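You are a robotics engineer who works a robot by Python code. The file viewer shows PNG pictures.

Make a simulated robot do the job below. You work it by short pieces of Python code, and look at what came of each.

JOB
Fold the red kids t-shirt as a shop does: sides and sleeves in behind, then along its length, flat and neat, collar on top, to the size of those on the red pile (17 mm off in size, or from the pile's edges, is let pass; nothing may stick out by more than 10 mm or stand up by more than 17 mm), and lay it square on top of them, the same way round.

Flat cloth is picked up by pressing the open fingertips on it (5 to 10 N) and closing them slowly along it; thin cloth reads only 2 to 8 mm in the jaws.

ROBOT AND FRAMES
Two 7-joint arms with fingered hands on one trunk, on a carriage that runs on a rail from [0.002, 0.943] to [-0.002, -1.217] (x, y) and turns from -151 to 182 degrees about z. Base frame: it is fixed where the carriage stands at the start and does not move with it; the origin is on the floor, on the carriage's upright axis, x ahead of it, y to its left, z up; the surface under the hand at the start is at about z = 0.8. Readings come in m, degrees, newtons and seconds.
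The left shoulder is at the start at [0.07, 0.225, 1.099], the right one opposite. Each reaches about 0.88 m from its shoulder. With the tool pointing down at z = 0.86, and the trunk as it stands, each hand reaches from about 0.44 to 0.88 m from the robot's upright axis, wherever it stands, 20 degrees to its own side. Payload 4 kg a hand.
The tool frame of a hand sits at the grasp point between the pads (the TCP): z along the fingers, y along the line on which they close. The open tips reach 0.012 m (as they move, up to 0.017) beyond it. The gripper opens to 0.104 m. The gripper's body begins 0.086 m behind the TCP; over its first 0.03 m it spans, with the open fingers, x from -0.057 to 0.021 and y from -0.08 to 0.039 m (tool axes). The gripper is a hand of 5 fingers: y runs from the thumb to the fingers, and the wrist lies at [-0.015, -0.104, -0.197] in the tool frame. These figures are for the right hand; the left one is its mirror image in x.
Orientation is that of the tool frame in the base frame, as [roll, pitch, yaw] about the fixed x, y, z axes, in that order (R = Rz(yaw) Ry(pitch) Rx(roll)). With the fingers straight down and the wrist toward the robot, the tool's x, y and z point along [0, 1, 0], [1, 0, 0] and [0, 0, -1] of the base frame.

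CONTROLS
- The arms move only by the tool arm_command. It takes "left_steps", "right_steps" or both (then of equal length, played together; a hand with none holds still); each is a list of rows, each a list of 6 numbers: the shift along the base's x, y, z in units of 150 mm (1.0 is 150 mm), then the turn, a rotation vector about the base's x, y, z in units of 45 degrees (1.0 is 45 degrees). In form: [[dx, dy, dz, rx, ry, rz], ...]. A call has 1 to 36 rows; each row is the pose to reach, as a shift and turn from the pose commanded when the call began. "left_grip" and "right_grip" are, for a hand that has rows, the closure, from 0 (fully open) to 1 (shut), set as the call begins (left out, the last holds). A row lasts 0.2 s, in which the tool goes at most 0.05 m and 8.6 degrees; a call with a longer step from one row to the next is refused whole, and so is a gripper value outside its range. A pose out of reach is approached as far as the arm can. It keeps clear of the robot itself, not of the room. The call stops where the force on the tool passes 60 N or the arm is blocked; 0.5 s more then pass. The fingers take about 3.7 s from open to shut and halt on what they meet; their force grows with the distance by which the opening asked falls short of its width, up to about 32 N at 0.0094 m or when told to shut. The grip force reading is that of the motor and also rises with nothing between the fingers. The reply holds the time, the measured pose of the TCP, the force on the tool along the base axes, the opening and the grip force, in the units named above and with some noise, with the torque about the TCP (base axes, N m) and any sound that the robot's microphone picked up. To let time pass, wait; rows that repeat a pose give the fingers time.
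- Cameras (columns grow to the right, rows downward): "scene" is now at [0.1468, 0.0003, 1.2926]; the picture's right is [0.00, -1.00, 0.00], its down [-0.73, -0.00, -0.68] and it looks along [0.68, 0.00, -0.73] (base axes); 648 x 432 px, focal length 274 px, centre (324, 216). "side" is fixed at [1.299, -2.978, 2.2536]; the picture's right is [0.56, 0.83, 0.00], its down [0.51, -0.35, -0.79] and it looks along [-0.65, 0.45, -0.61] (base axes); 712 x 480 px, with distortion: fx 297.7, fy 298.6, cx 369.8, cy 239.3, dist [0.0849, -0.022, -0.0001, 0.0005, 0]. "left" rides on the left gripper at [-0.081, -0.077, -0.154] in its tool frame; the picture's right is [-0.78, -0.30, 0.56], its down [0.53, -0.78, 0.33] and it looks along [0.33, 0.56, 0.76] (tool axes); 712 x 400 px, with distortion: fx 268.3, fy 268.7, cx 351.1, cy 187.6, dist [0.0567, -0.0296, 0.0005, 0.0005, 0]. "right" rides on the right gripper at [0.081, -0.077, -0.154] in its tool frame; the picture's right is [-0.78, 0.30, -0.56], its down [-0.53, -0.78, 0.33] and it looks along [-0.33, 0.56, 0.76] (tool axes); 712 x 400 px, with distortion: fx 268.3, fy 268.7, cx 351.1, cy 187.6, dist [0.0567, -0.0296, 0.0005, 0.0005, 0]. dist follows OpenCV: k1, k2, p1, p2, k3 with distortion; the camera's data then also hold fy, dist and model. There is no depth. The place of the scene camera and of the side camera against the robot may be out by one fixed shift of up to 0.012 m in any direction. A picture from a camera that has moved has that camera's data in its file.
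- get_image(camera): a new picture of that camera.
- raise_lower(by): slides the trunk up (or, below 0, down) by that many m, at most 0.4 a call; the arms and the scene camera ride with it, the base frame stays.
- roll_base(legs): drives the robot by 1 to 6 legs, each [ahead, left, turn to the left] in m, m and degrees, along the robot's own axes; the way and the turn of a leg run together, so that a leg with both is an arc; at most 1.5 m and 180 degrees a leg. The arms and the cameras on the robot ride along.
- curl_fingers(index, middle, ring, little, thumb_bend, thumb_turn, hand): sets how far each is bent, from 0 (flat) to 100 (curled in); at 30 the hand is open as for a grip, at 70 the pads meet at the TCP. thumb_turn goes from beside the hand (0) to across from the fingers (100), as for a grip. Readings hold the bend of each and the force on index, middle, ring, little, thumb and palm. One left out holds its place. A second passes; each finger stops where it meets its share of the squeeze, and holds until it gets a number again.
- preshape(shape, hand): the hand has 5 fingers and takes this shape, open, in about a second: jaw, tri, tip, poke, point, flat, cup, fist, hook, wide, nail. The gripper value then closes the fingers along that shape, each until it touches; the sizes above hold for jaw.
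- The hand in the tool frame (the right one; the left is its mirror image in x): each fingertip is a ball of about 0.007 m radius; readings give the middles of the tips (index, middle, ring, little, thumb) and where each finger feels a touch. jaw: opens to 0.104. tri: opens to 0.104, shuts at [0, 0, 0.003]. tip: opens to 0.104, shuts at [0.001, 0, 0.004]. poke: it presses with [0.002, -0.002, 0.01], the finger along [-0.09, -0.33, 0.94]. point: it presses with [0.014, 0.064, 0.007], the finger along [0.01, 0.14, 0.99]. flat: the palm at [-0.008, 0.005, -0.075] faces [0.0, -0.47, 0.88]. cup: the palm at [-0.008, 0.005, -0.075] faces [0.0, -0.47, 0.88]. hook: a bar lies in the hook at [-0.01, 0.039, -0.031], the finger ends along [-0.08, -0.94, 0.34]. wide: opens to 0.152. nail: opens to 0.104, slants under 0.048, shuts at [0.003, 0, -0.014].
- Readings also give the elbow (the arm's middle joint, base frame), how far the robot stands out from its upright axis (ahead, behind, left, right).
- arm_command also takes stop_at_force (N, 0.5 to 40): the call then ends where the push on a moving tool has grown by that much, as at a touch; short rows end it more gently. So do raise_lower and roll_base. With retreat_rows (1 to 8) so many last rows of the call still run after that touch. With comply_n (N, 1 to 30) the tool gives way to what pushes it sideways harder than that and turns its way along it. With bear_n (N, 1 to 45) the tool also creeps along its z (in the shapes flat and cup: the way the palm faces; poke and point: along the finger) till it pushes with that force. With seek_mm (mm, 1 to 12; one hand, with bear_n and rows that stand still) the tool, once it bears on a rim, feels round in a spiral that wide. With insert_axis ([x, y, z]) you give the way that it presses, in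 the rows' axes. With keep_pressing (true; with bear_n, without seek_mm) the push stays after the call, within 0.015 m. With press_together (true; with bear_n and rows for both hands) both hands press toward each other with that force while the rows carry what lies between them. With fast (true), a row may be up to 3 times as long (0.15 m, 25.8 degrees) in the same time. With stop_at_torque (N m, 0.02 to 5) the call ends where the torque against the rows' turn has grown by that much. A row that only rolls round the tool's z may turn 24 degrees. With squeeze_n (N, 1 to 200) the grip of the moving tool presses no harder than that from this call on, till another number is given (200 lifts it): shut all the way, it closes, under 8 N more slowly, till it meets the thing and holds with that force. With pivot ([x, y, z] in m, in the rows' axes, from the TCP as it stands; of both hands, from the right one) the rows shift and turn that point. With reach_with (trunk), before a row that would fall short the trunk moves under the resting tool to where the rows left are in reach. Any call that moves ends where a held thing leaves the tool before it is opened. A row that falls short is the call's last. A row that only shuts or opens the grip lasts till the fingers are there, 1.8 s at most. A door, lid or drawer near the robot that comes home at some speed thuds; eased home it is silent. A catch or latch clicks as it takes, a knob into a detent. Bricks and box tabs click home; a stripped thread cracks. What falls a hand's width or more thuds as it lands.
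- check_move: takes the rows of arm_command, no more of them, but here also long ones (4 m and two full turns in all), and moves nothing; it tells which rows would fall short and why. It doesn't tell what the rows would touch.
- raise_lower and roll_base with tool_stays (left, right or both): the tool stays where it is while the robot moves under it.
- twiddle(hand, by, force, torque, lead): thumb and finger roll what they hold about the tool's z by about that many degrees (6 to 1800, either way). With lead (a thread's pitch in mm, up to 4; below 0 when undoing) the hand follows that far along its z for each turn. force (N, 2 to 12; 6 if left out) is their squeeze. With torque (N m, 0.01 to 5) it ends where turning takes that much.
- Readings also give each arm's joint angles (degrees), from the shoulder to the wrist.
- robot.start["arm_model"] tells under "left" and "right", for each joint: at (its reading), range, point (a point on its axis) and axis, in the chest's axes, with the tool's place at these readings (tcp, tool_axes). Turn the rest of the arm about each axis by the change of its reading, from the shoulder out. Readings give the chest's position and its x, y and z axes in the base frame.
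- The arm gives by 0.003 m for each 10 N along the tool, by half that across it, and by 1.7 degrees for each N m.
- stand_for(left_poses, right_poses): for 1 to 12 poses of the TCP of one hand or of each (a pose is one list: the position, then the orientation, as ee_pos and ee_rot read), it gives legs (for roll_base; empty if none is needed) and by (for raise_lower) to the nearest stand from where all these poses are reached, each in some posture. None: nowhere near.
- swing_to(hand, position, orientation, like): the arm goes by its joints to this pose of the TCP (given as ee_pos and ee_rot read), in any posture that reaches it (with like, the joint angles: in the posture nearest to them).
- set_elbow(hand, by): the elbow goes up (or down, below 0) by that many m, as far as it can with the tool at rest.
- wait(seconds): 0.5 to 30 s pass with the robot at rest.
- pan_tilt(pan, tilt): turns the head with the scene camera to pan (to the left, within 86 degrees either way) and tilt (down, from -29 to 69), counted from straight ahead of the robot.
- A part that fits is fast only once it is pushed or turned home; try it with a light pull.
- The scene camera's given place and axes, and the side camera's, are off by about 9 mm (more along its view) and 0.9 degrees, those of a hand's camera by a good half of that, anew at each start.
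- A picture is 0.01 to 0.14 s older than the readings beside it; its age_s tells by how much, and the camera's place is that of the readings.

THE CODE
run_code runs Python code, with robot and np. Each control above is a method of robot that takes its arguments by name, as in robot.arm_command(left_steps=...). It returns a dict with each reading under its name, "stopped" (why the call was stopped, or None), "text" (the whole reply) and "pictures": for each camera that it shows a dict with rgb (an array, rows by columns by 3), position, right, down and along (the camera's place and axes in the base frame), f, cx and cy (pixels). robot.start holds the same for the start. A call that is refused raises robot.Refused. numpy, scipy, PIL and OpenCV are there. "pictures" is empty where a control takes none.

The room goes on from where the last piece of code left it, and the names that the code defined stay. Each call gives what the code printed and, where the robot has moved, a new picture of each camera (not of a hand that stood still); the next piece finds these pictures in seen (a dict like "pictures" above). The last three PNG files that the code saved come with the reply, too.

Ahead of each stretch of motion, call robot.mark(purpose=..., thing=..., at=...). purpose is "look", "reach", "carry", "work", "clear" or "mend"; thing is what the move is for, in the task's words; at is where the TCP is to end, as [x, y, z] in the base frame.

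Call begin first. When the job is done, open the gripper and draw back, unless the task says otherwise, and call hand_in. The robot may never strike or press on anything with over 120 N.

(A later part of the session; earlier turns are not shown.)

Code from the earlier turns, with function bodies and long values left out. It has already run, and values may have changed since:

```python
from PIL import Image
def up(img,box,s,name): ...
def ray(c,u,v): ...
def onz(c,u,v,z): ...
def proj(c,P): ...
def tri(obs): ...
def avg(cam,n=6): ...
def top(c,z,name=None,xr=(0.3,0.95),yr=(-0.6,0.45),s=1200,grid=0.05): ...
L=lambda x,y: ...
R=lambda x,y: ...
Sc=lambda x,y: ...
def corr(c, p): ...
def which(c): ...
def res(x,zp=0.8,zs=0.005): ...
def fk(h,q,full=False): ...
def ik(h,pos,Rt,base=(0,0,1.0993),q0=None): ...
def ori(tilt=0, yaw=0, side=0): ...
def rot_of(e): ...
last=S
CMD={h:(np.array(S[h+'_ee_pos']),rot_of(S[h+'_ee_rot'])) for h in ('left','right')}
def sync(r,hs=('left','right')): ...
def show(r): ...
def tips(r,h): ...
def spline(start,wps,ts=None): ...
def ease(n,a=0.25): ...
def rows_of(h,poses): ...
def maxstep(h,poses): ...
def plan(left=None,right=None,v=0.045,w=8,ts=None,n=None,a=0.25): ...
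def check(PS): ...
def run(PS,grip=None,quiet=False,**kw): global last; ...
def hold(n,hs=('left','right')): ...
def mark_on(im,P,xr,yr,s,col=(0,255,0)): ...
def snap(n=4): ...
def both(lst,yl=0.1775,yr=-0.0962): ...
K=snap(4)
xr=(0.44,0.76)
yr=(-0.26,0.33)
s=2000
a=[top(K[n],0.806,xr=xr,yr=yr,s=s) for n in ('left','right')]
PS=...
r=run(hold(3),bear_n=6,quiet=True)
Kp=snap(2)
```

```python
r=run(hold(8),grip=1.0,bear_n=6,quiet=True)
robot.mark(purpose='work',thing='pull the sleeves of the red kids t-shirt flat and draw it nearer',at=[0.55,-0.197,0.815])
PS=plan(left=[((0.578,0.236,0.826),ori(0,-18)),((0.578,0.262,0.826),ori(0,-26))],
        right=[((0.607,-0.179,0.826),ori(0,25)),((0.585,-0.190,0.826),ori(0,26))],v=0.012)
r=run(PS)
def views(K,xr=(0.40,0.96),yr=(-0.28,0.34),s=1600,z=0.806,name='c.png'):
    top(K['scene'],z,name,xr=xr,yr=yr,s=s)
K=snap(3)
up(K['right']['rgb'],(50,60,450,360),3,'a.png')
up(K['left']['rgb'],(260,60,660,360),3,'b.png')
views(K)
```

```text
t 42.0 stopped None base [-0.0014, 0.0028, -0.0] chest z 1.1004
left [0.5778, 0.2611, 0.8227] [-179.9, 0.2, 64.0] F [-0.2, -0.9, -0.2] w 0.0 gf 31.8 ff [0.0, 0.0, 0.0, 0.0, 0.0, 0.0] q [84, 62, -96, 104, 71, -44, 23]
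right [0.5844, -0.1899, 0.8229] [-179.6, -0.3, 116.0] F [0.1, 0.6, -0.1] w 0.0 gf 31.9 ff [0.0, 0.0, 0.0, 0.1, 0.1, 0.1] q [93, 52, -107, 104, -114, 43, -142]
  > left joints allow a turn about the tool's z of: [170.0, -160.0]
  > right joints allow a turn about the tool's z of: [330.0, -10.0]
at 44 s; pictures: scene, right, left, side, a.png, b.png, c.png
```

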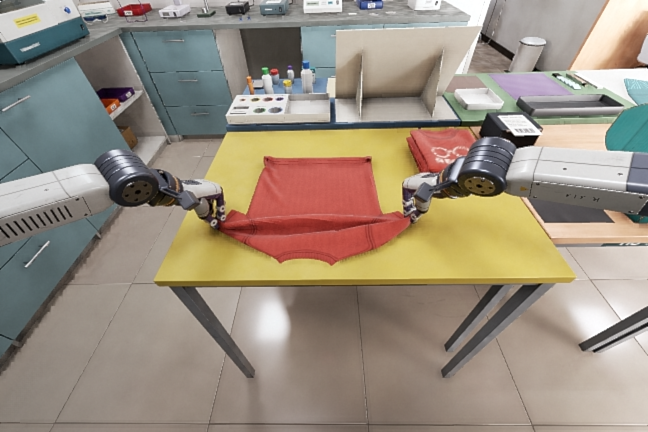

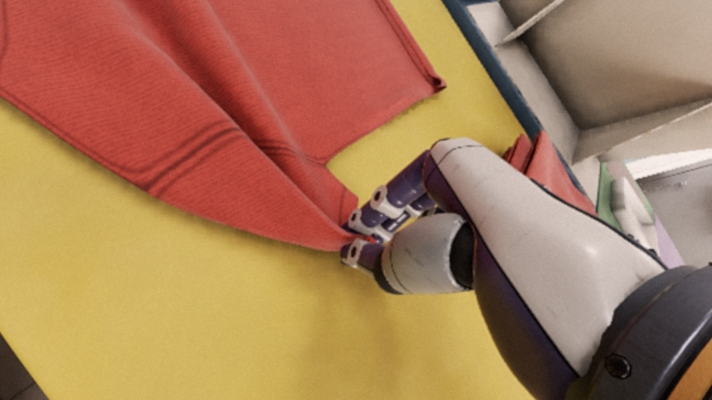

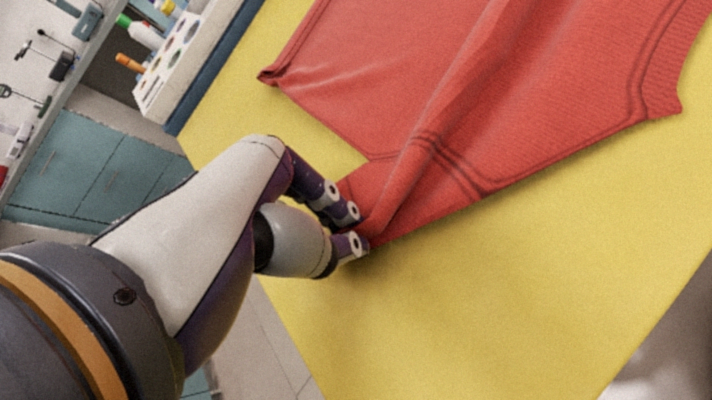

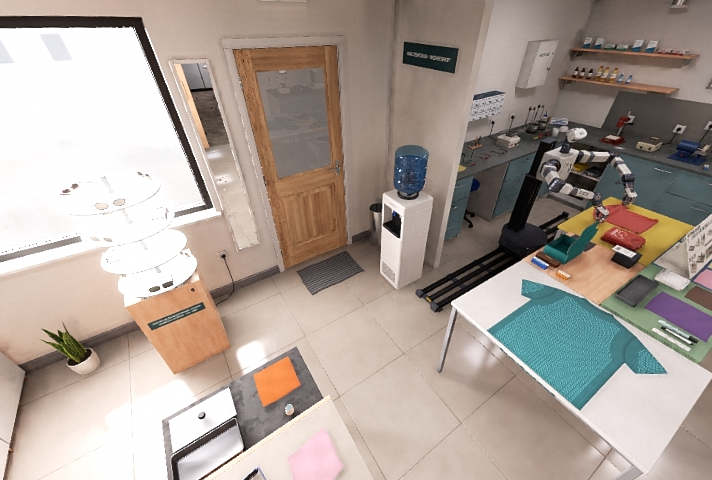

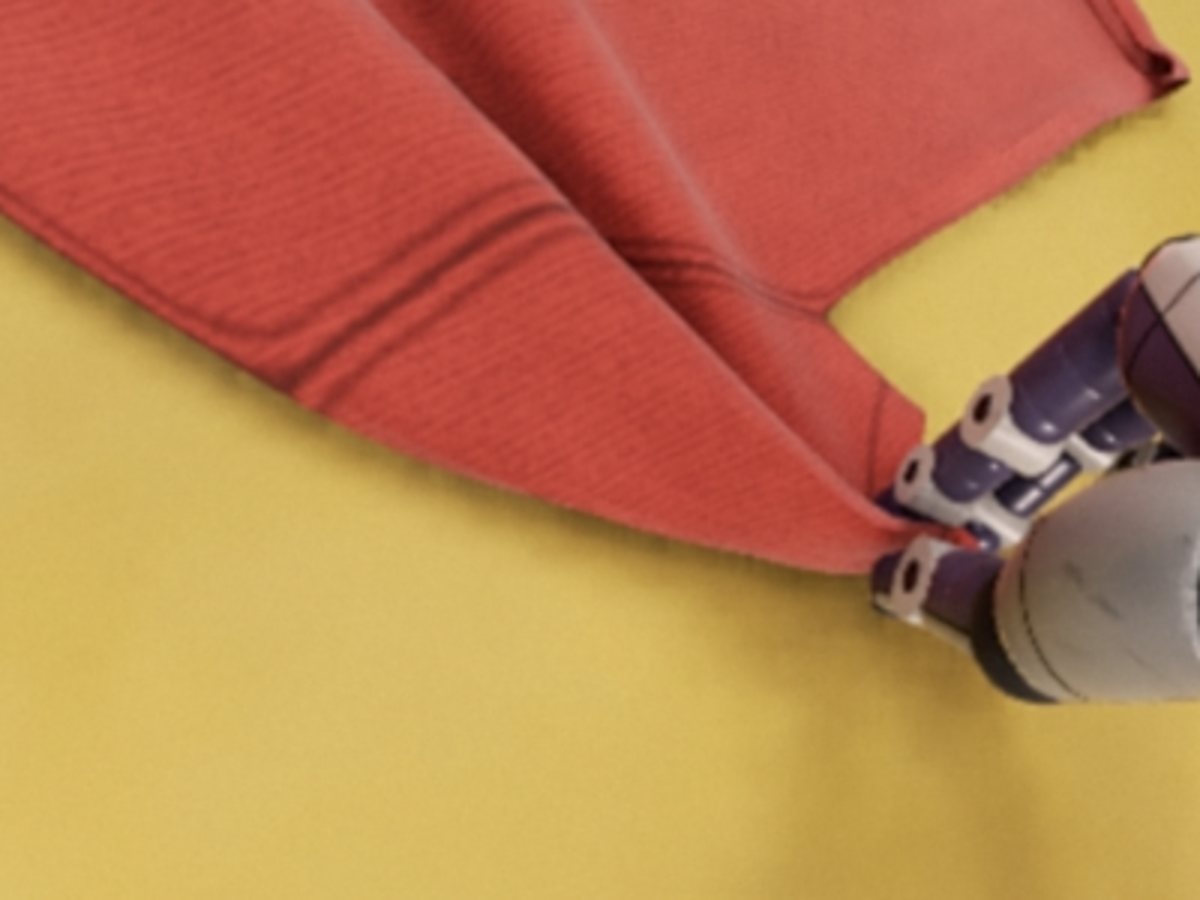

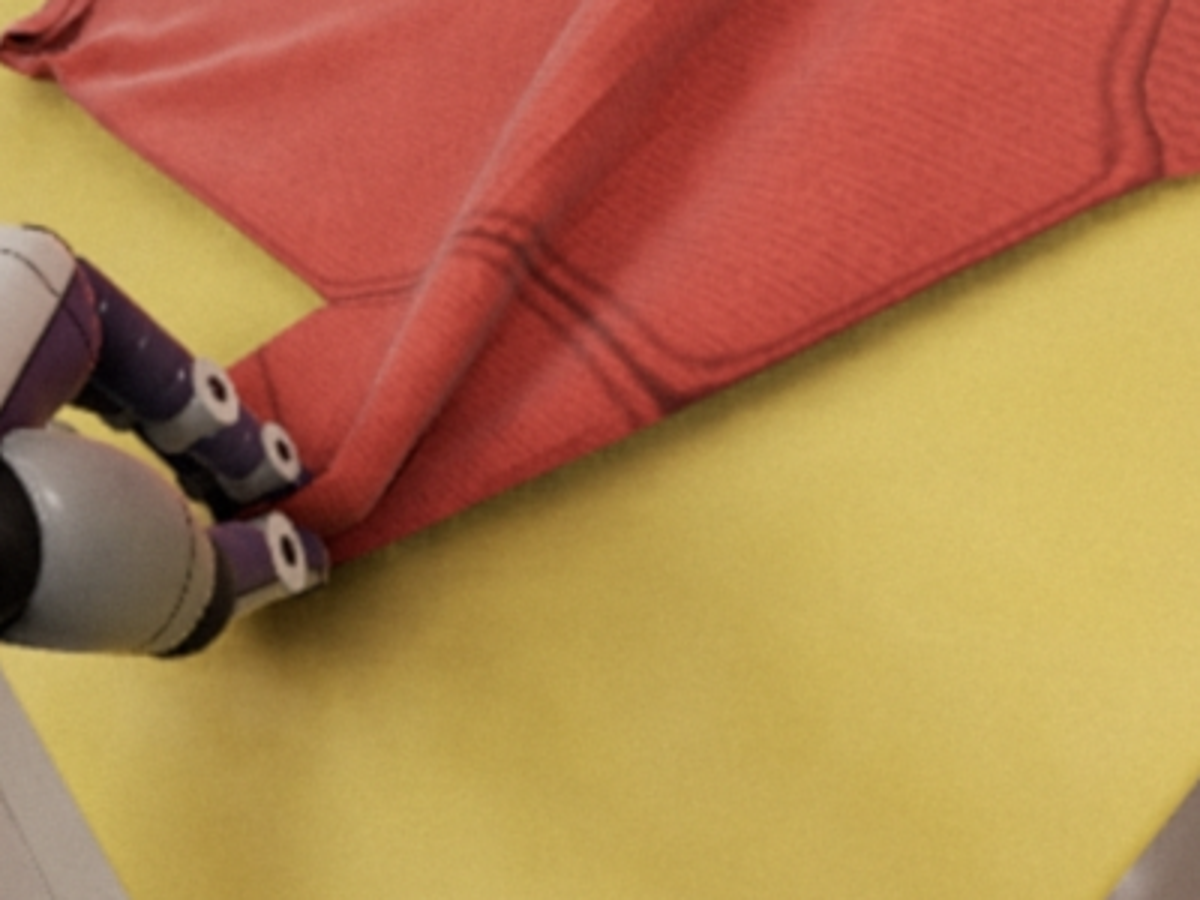

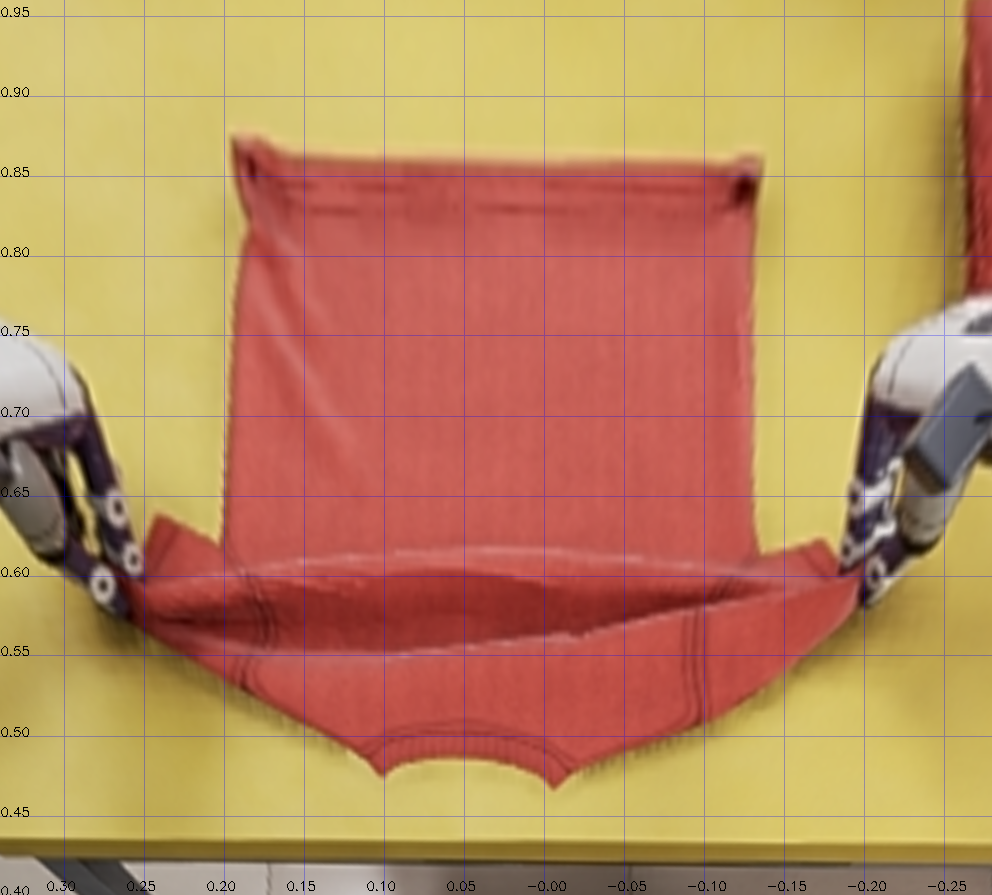

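```python
def settle(hs=('left','right')):
    # commanded pose = measured position in free air, nominal orientation kept
    for h in hs: CMD[h]=(np.array(last[h+'_ee_pos']),CMD[h][1])
settle()
PS=plan(left=[((0.575,0.262,0.8125),ori(0,-26))],right=[((0.582,-0.190,0.8125),ori(0,26))],n=2)
r=run(PS,quiet=True)
PS=plan(left=[((0.552,0.272,0.8125),ori(0,-26))],right=[((0.559,-0.200,0.8125),ori(0,26))],n=8,a=0)
r=run(PS,grip=0.55,bear_n=4)
K=snap(3)
up(K['right']['rgb'],(50,60,450,360),3,'a.png')
up(K['left']['rgb'],(260,60,660,360),3,'b.png')
views(K)
```

```text
t 46.7 stopped None base [-0.0014, 0.0028, -0.0] chest z 1.1005
left [0.5526, 0.2724, 0.813] [179.8, 0.1, 64.0] F [0.7, -0.9, 3.5] w 0.0474 gf 0.0 ff [0.1, 0.1, 0.0, 0.1, 0.1, 0.1] q [82, 67, -96, 108, 68, -43, 24]
right [0.5603, -0.1993, 0.8133] [179.9, -0.3, 116.1] F [1.4, 0.7, 5.8] w 0.0474 gf 0.1 ff [0.0, 0.0, 0.1, 0.0, 0.1, 0.0] q [91, 56, -108, 109, -119, 43, -139]
  > left joints allow a turn about the tool's z of: [180.0, -150.0]
  > right joints allow a turn about the tool's z of: [330.0, -10.0]
at 47 s; pictures: scene, right, left, side, a.png, b.png, c.png
```

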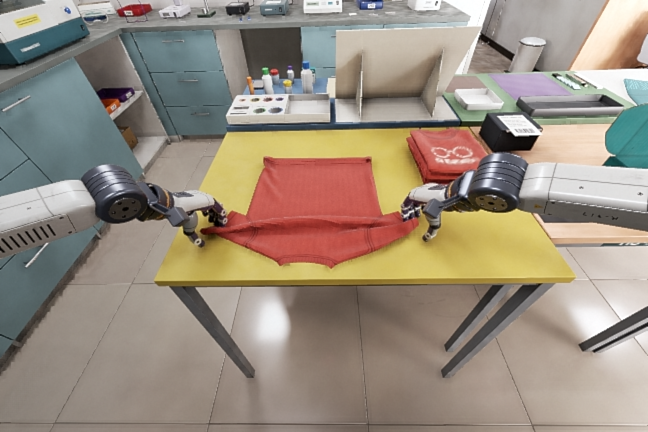

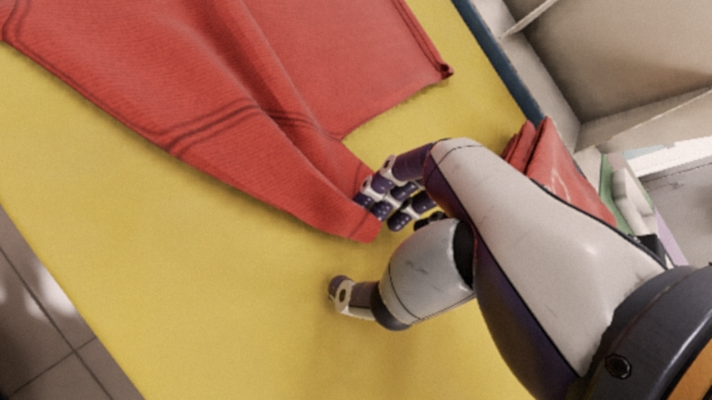

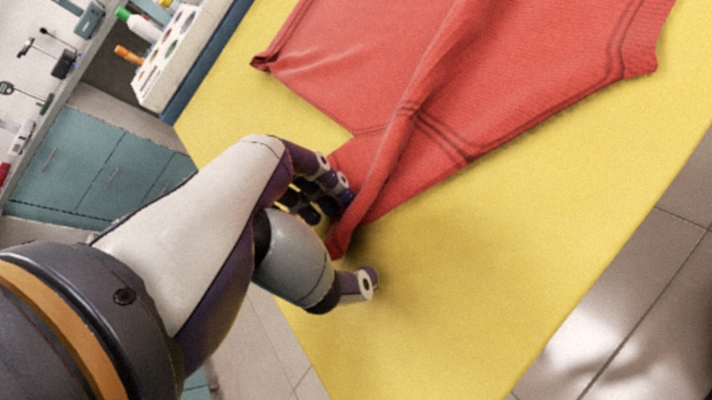

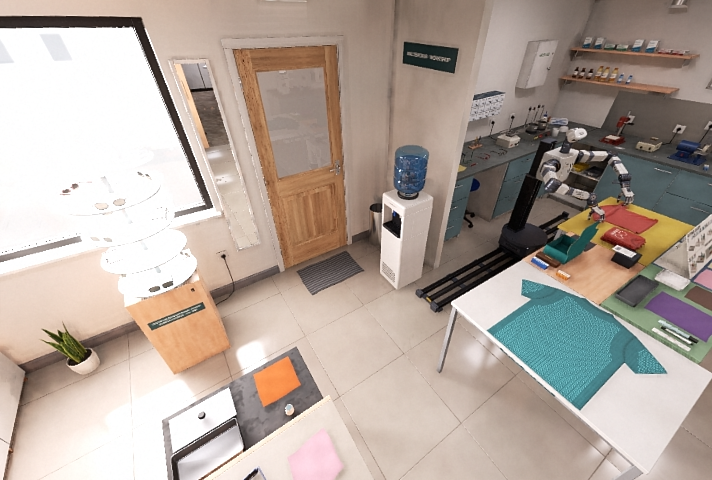

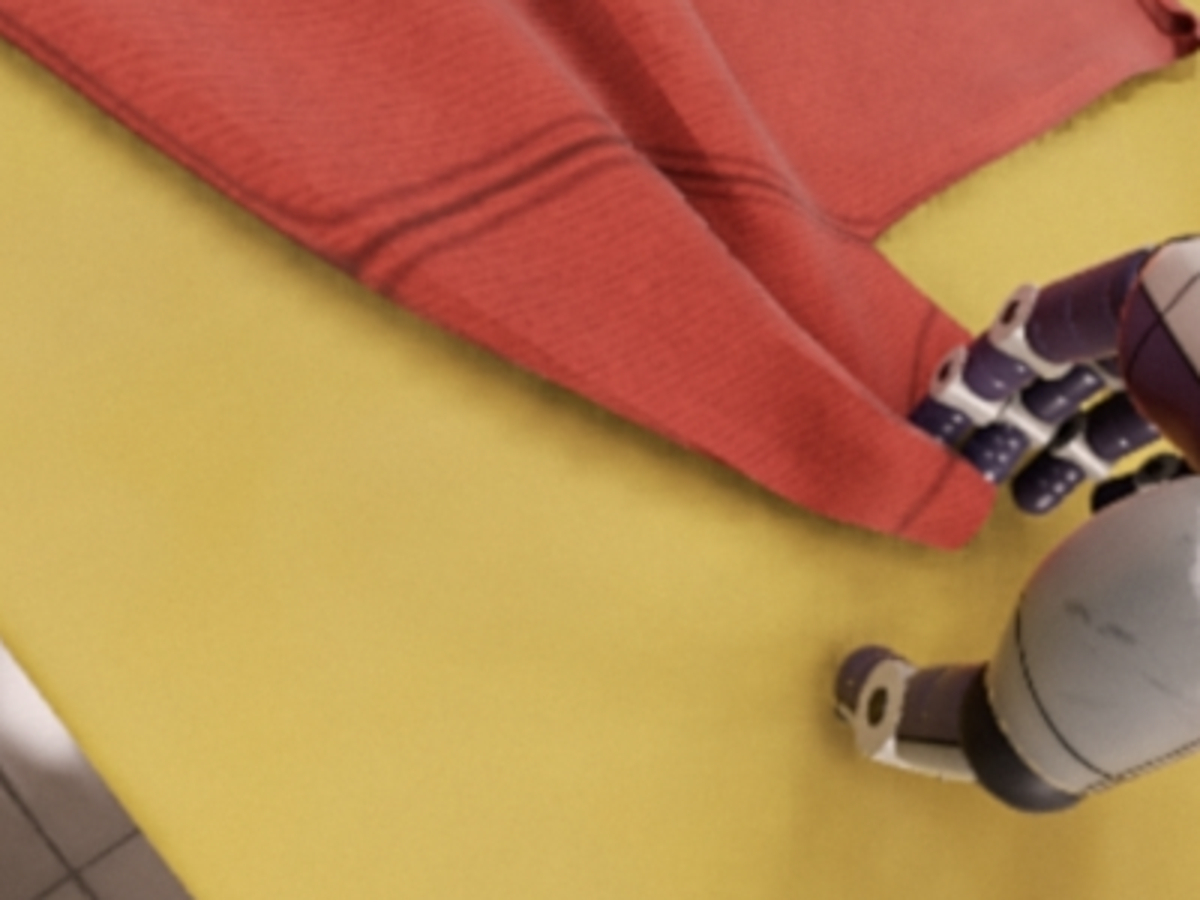

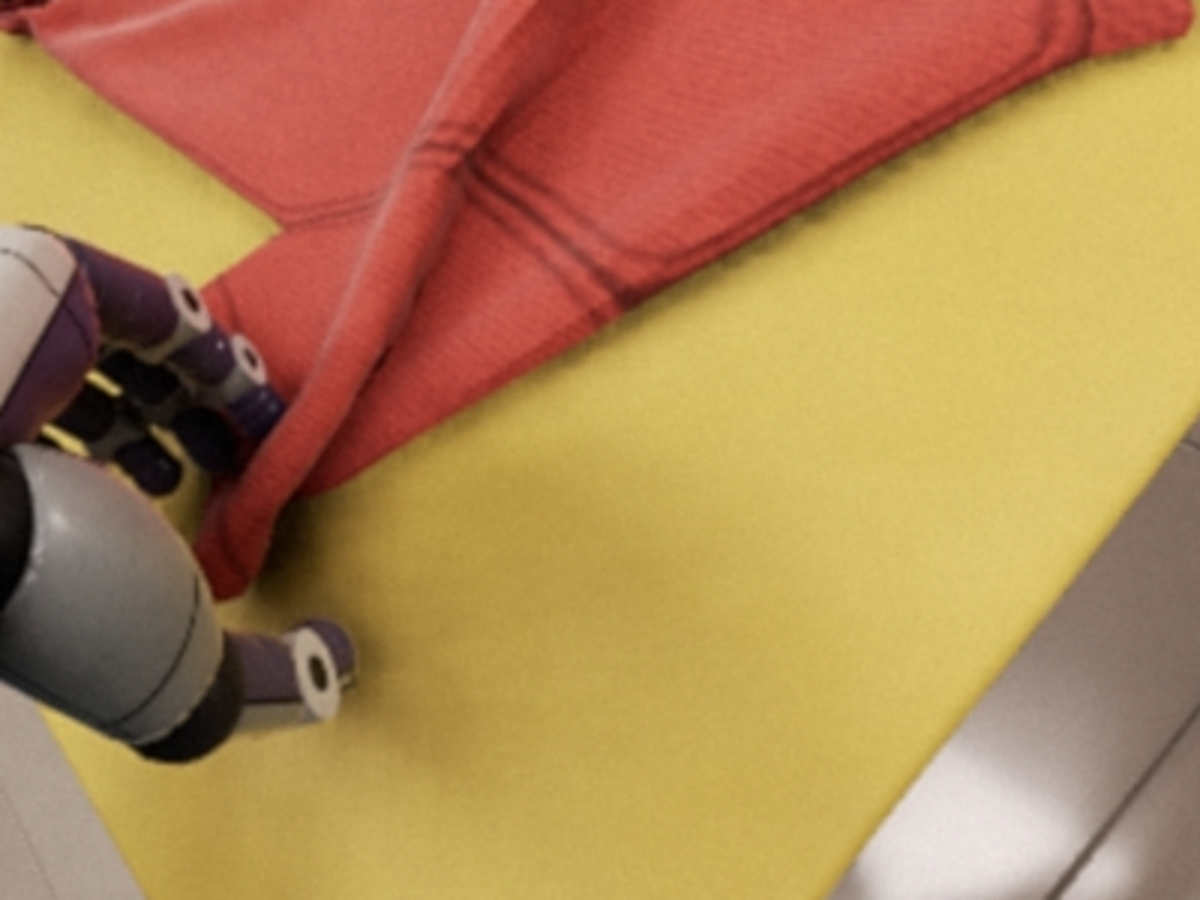

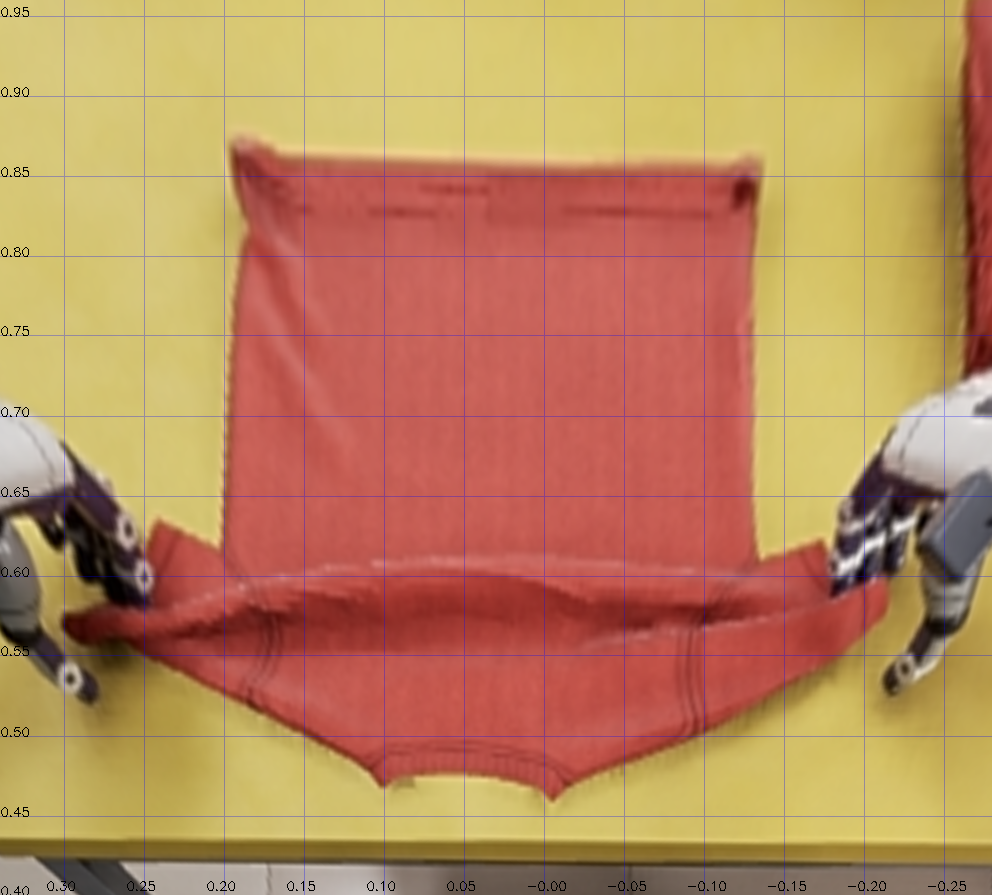

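```python
robot.mark(purpose='work',thing='smooth the shoulders of the red kids t-shirt',at=[0.475,-0.098,0.813])
CMD['left']=(np.array(last['left_ee_pos'])-[0,0,0.001],ori(0,-26));CMD['right']=(np.array(last['right_ee_pos'])-[0,0,0.0015],ori(0,26))
PS=plan(left=[((0.556,0.272,0.85),ori(0,-26)),((0.54,0.225,0.865),ori(0,-26)),((0.533,0.178,0.845),ori(0,-26))],
        right=[((0.563,-0.199,0.85),ori(0,26)),((0.54,-0.15,0.865),ori(0,26)),((0.518,-0.094,0.845),ori(0,26))],n=8)
print([maxstep(h,PS[h]) for h in PS])
r=run({h:PS[h][:2] for h in PS},quiet=True)
r=run({h:PS[h][2:] for h in PS},grip=0.93)
K=snap(3)
up(K['right']['rgb'],(50,60,450,360),3,'a.png')
up(K['left']['rgb'],(260,60,660,360),3,'b.png')
xr=(0.42,0.72);yr=(-0.26,0.33);s=2000
a=[top(K[n],0.806,xr=xr,yr=yr,s=s) for n in ('left','right','scene')]
for im in a:
    for h in ('left','right'): mark_on(im,tips(last,h),xr,yr,s)
Image.fromarray(np.vstack([np.hstack([a[0][:,:590],a[1][:,590:]]),a[2]])).save('c.png')
```

```text
[(np.float64(0.024911047258089535), np.float64(0.0)), (np.float64(0.029203393538995835), np.float64(0.0))]
t 49.3 stopped None base [-0.0014, 0.0028, -0.0] chest z 1.0999
left [0.5327, 0.1783, 0.8437] [-179.9, 0.1, 64.0] F [-0.1, -0.2, 0.1] w 0.0075 gf 0.0 ff [0.0, 0.1, 0.0, 0.0, 0.0, 0.0] q [85, 58, -95, 117, 59, -54, 43]
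right [0.5172, -0.0944, 0.8434] [-179.5, -0.3, 116.0] F [0.1, 0.0, 0.1] w 0.0057 gf 0.1 ff [0.0, 0.1, 0.1, 0.0, 0.0, 0.0] q [93, 44, -104, 118, -126, 56, -119]
  > left joints allow a turn about the tool's z of: [200.0, -130.0]
  > right joints allow a turn about the tool's z of: [320.0, -30.0]
at 49 s; pictures: scene, right, left, side, a.png, b.png, c.png
```

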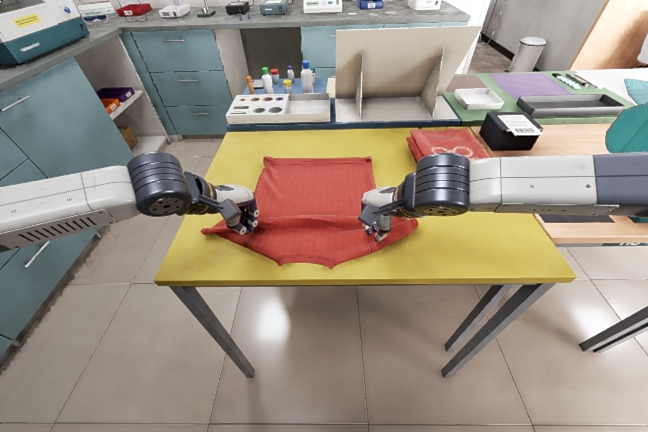

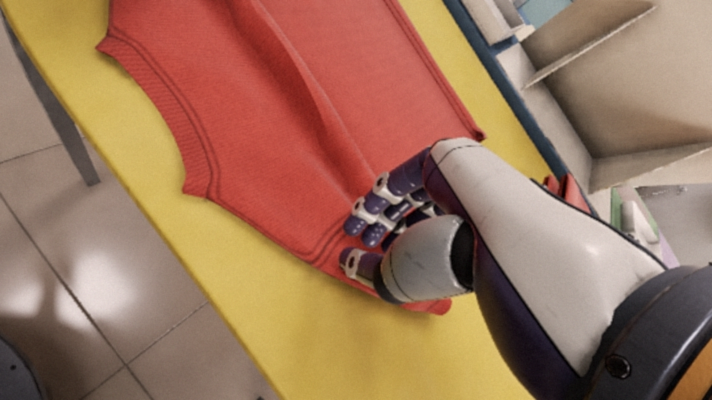

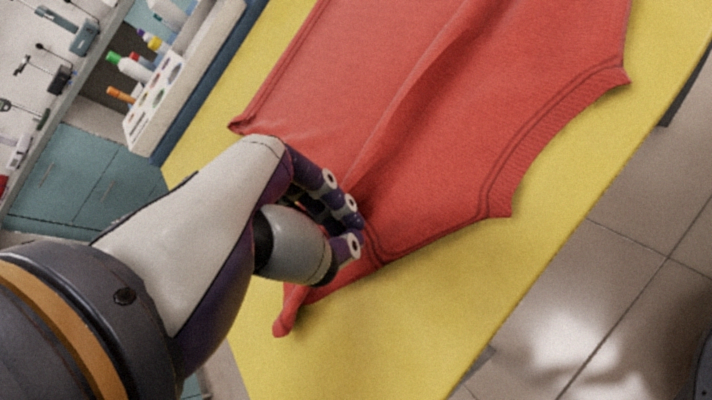

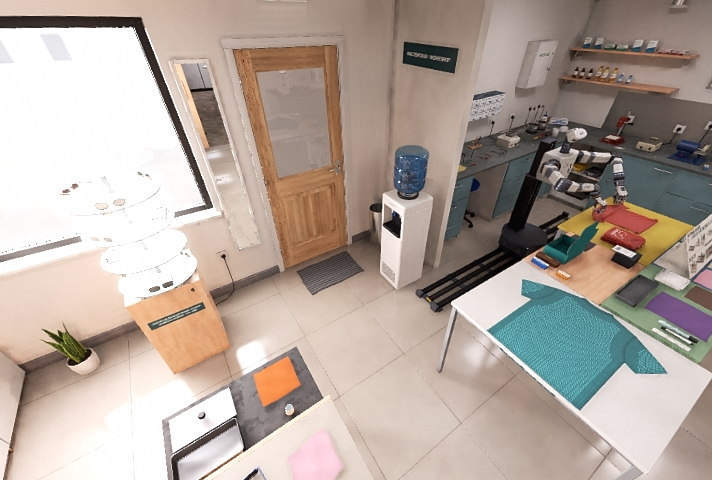

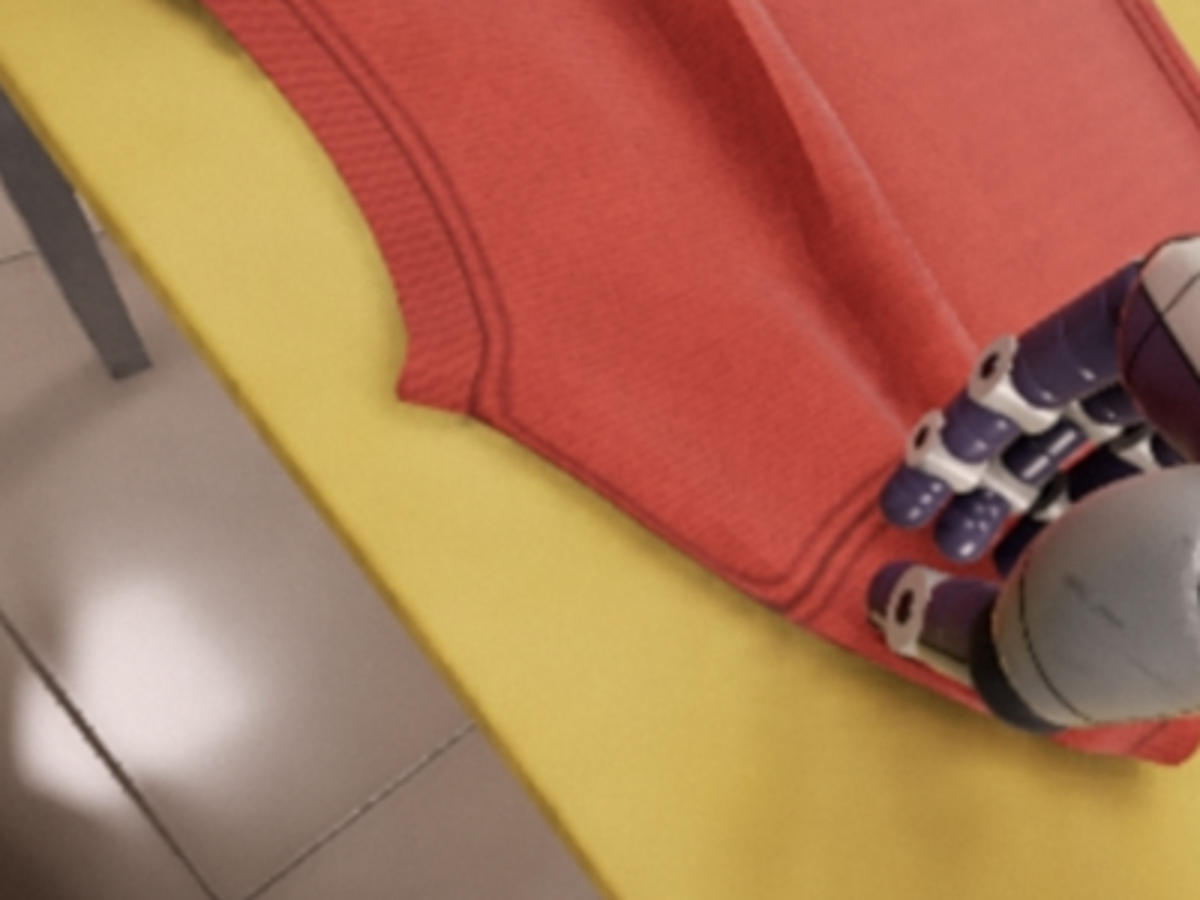

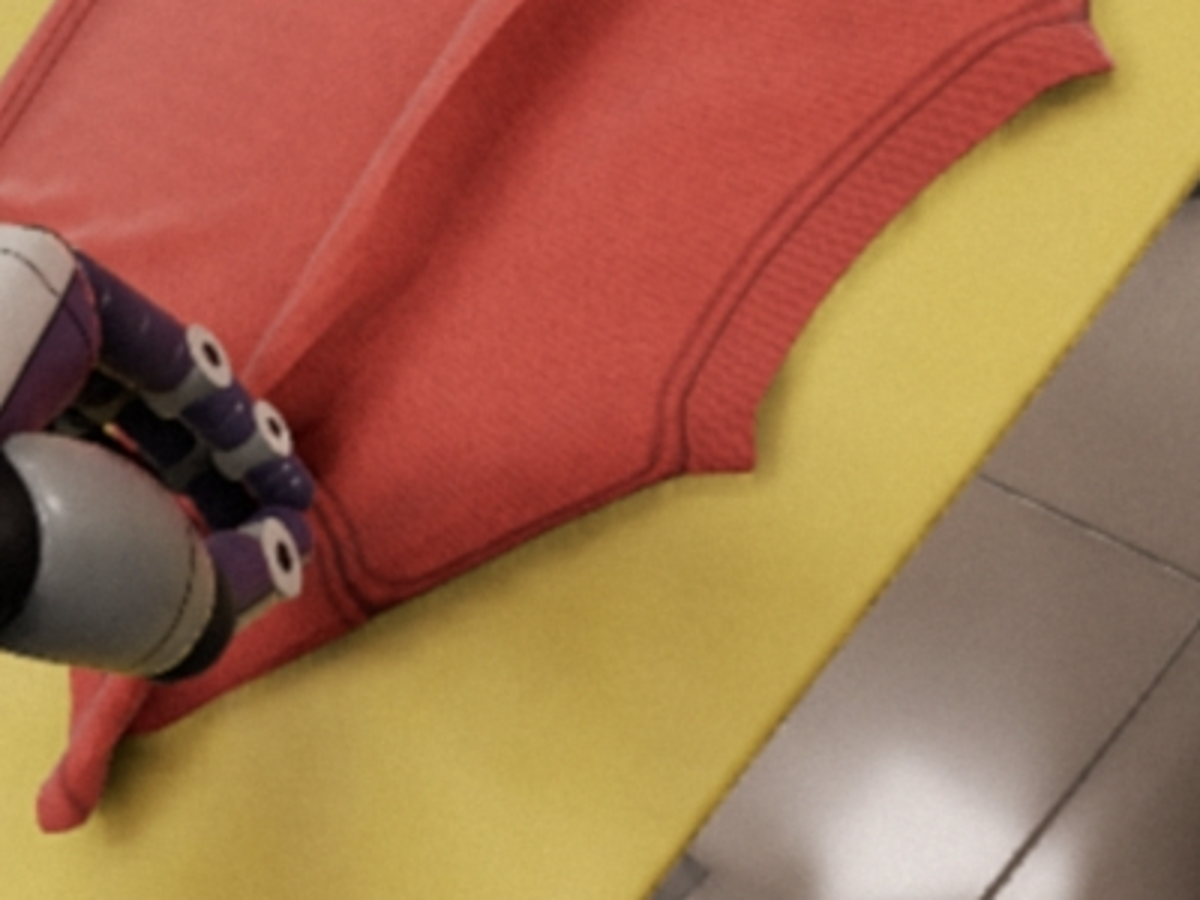

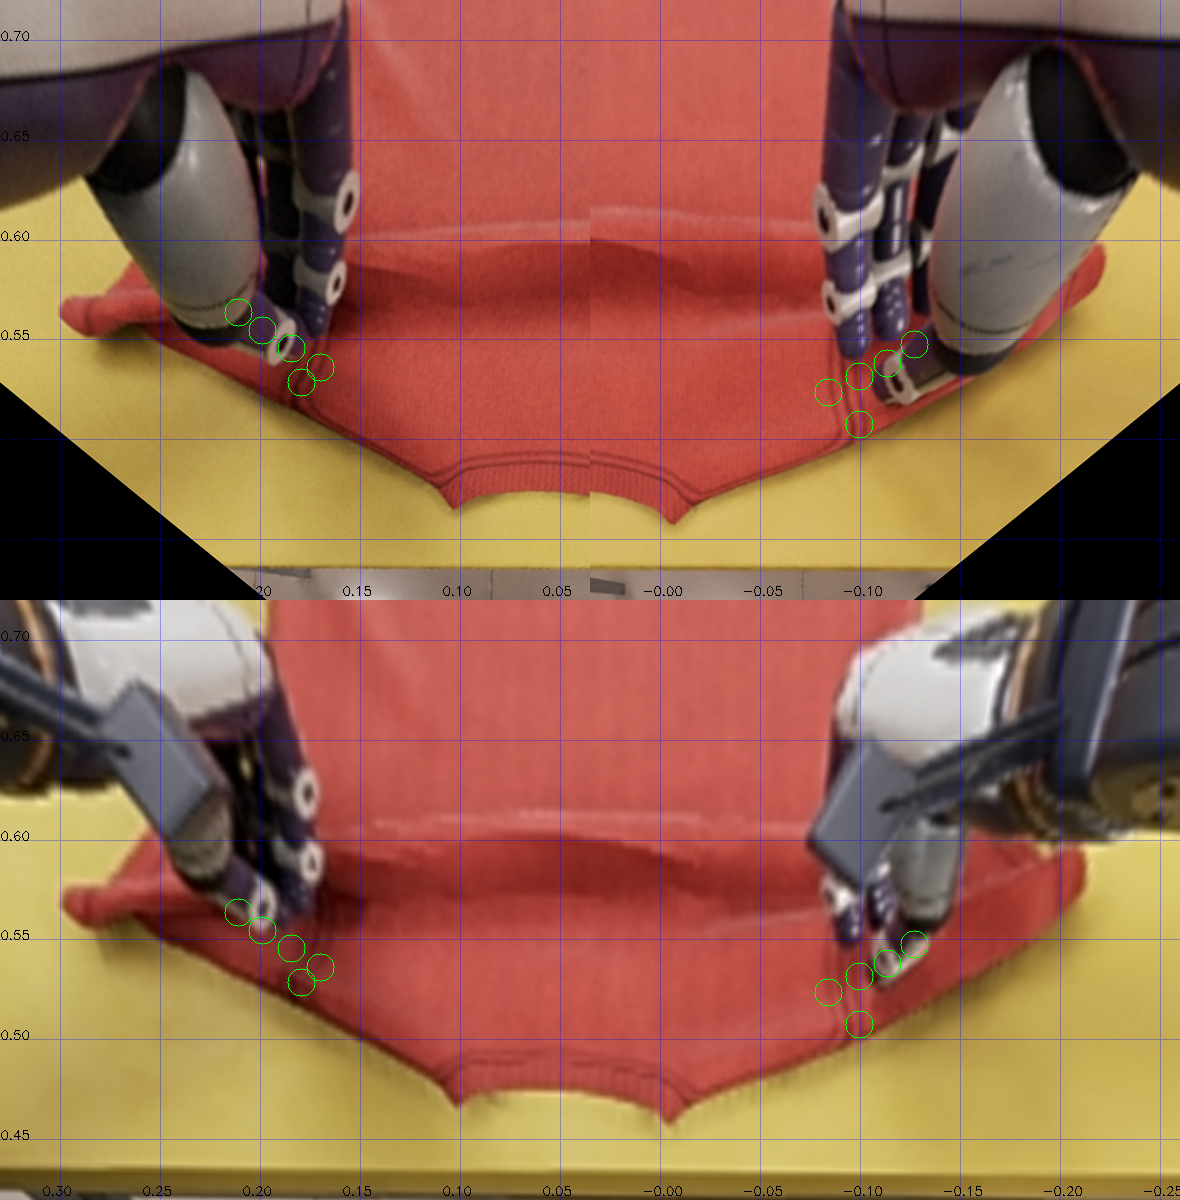

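```python
settle()
PS=plan(left=[((0.532,0.178,0.8155),ori(0,-26))],right=[((0.516,-0.094,0.8155),ori(0,26))],n=3)
r=run(PS,quiet=True)
r=run(hold(2),bear_n=5,quiet=True)
zl,zr=CMD['left'][0][2],CMD['right'][0][2]
PS=plan(left=[((0.482,0.177,zl),ori(0,-26))],right=[((0.476,-0.099,zr),ori(0,26))],n=7)
r=run(PS,bear_n=5)
K=snap(3)
views(K)
```

```text
t 53.3 stopped None base [-0.0014, 0.0028, -0.0] chest z 1.0999
left [0.4821, 0.1762, 0.8132] [179.8, 0.0, 64.0] F [1.2, -0.2, 5.0] w 0.0072 gf 0.0 ff [0.0, 0.0, 0.0, 0.0, 0.0, 0.1] q [79, 62, -95, 126, 49, -54, 51]
right [0.4766, -0.0992, 0.8134] [179.5, 0.3, 116.1] F [1.0, 0.6, 4.4] w 0.0075 gf 0.2 ff [0.0, 0.0, 0.0, 0.1, 0.0, 0.0] q [88, 47, -106, 126, -137, 58, -112]
  > left joints allow a turn about the tool's z of: [210.0, -120.0]
  > right joints allow a turn about the tool's z of: [310.0, -30.0]
at 53 s; pictures: scene, right, left, side, c.png
```

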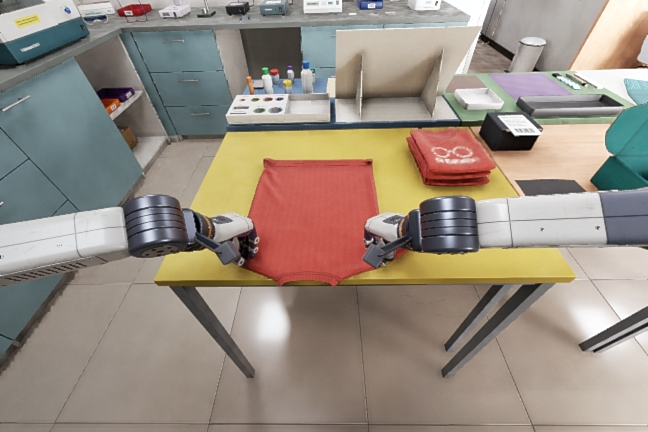

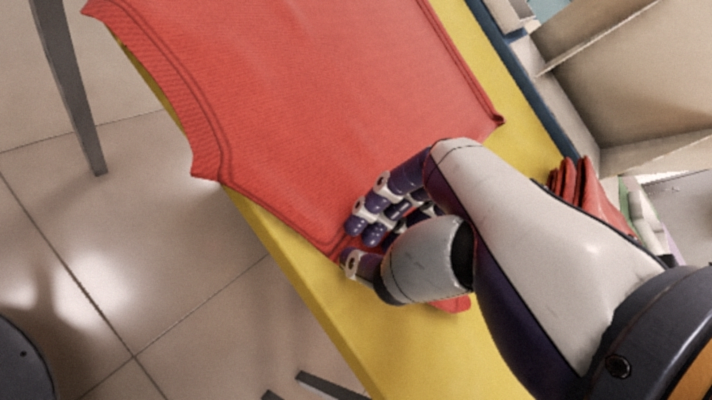

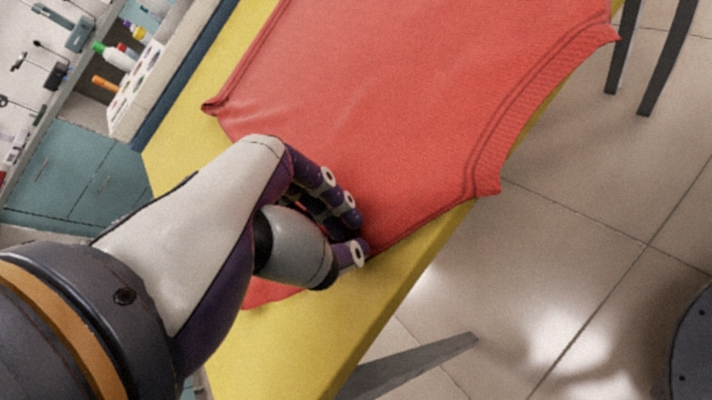

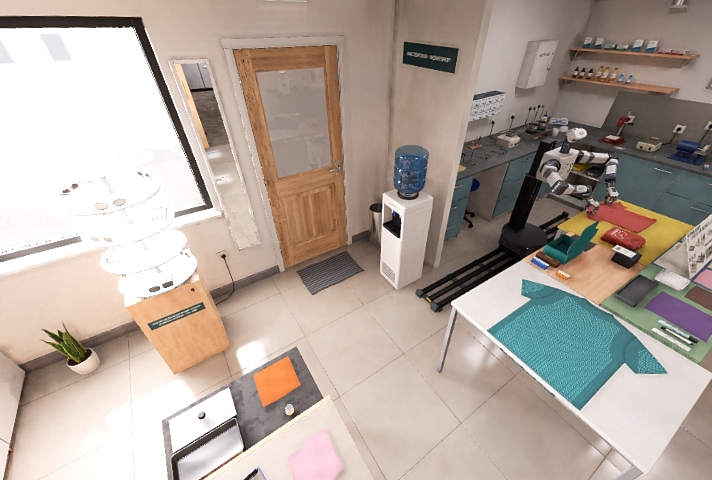

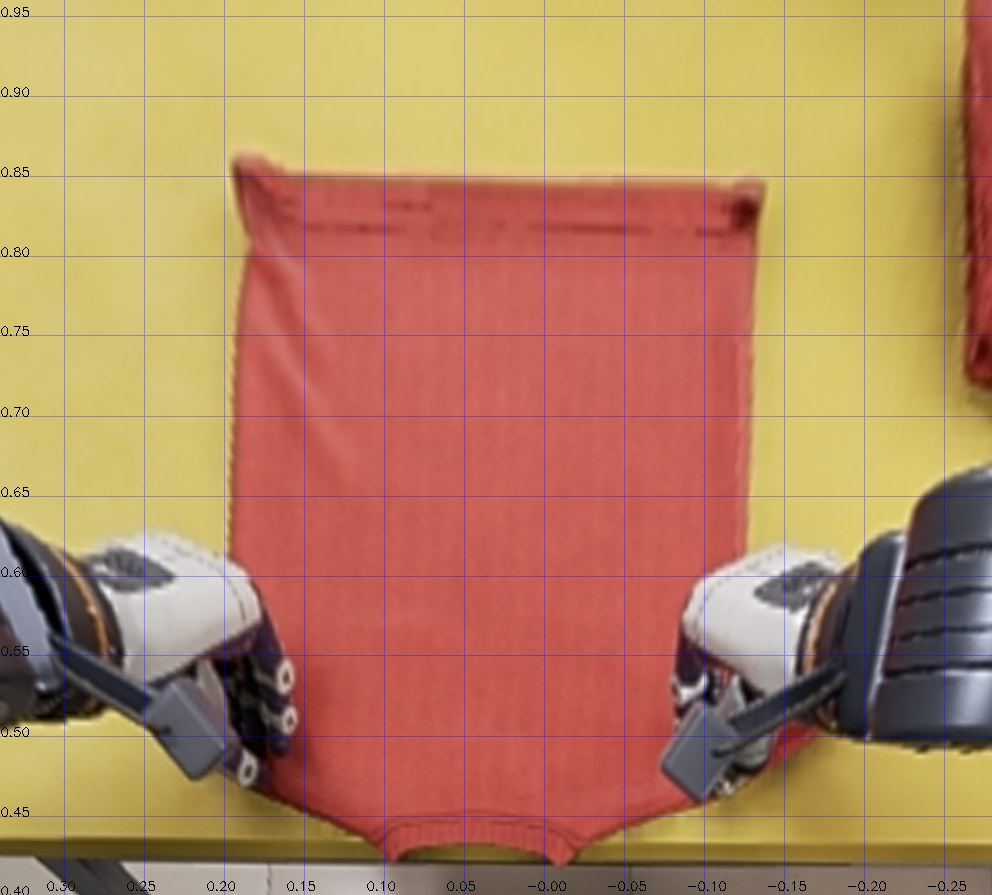

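```python
robot.mark(purpose='reach',thing='turned-back hem of the red kids t-shirt',at=[0.82,-0.085,0.85])
CMD['left']=(np.array(last['left_ee_pos'])-[0,0,0.0015],ori(0,-26));CMD['right']=(np.array(last['right_ee_pos'])-[0,0,0.0015],ori(0,26))
PS=plan(left=[((0.487,0.176,0.85),ori(0,-25))],right=[((0.481,-0.099,0.85),ori(0,25))],n=2,a=0)
r=run(PS,quiet=True)
PS=plan(left=[((0.62,0.165,0.885),ori(10,-13)),((0.815,0.15,0.855),ori(24,0))],right=[((0.62,-0.093,0.885),ori(10,13)),((0.815,-0.085,0.855),ori(24,0))])
r=run(PS,grip=0.57)
K=snap(4)
up(K['right']['rgb'],(150,130,450,380),4,'a.png')
up(K['left']['rgb'],(260,130,560,380),4,'b.png')
views(K)
```

```text
t 56.8 stopped None base [-0.0014, 0.0028, -0.0] chest z 1.0985
left [0.8142, 0.1509, 0.8539] [156.6, 0.0, 89.6] F [0.1, -0.3, 0.3] w 0.0429 gf 0.2 ff [0.0, 0.1, 0.0, 0.0, 0.1, 0.0] q [79, 25, -88, 63, 29, -42, 66]
right [0.8139, -0.0856, 0.8536] [156.2, 0.4, 90.1] F [-0.1, 0.0, 0.4] w 0.0444 gf 0.0 ff [0.1, 0.1, 0.0, 0.1, 0.1, 0.0] q [84, 16, -99, 60, -150, 44, -104]
  > left joints allow a turn about the tool's z of: [20.0, -70.0]
  > right joints allow a turn about the tool's z of: [60.0, -30.0]
at 57 s; pictures: scene, right, left, side, a.png, b.png, c.png
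```

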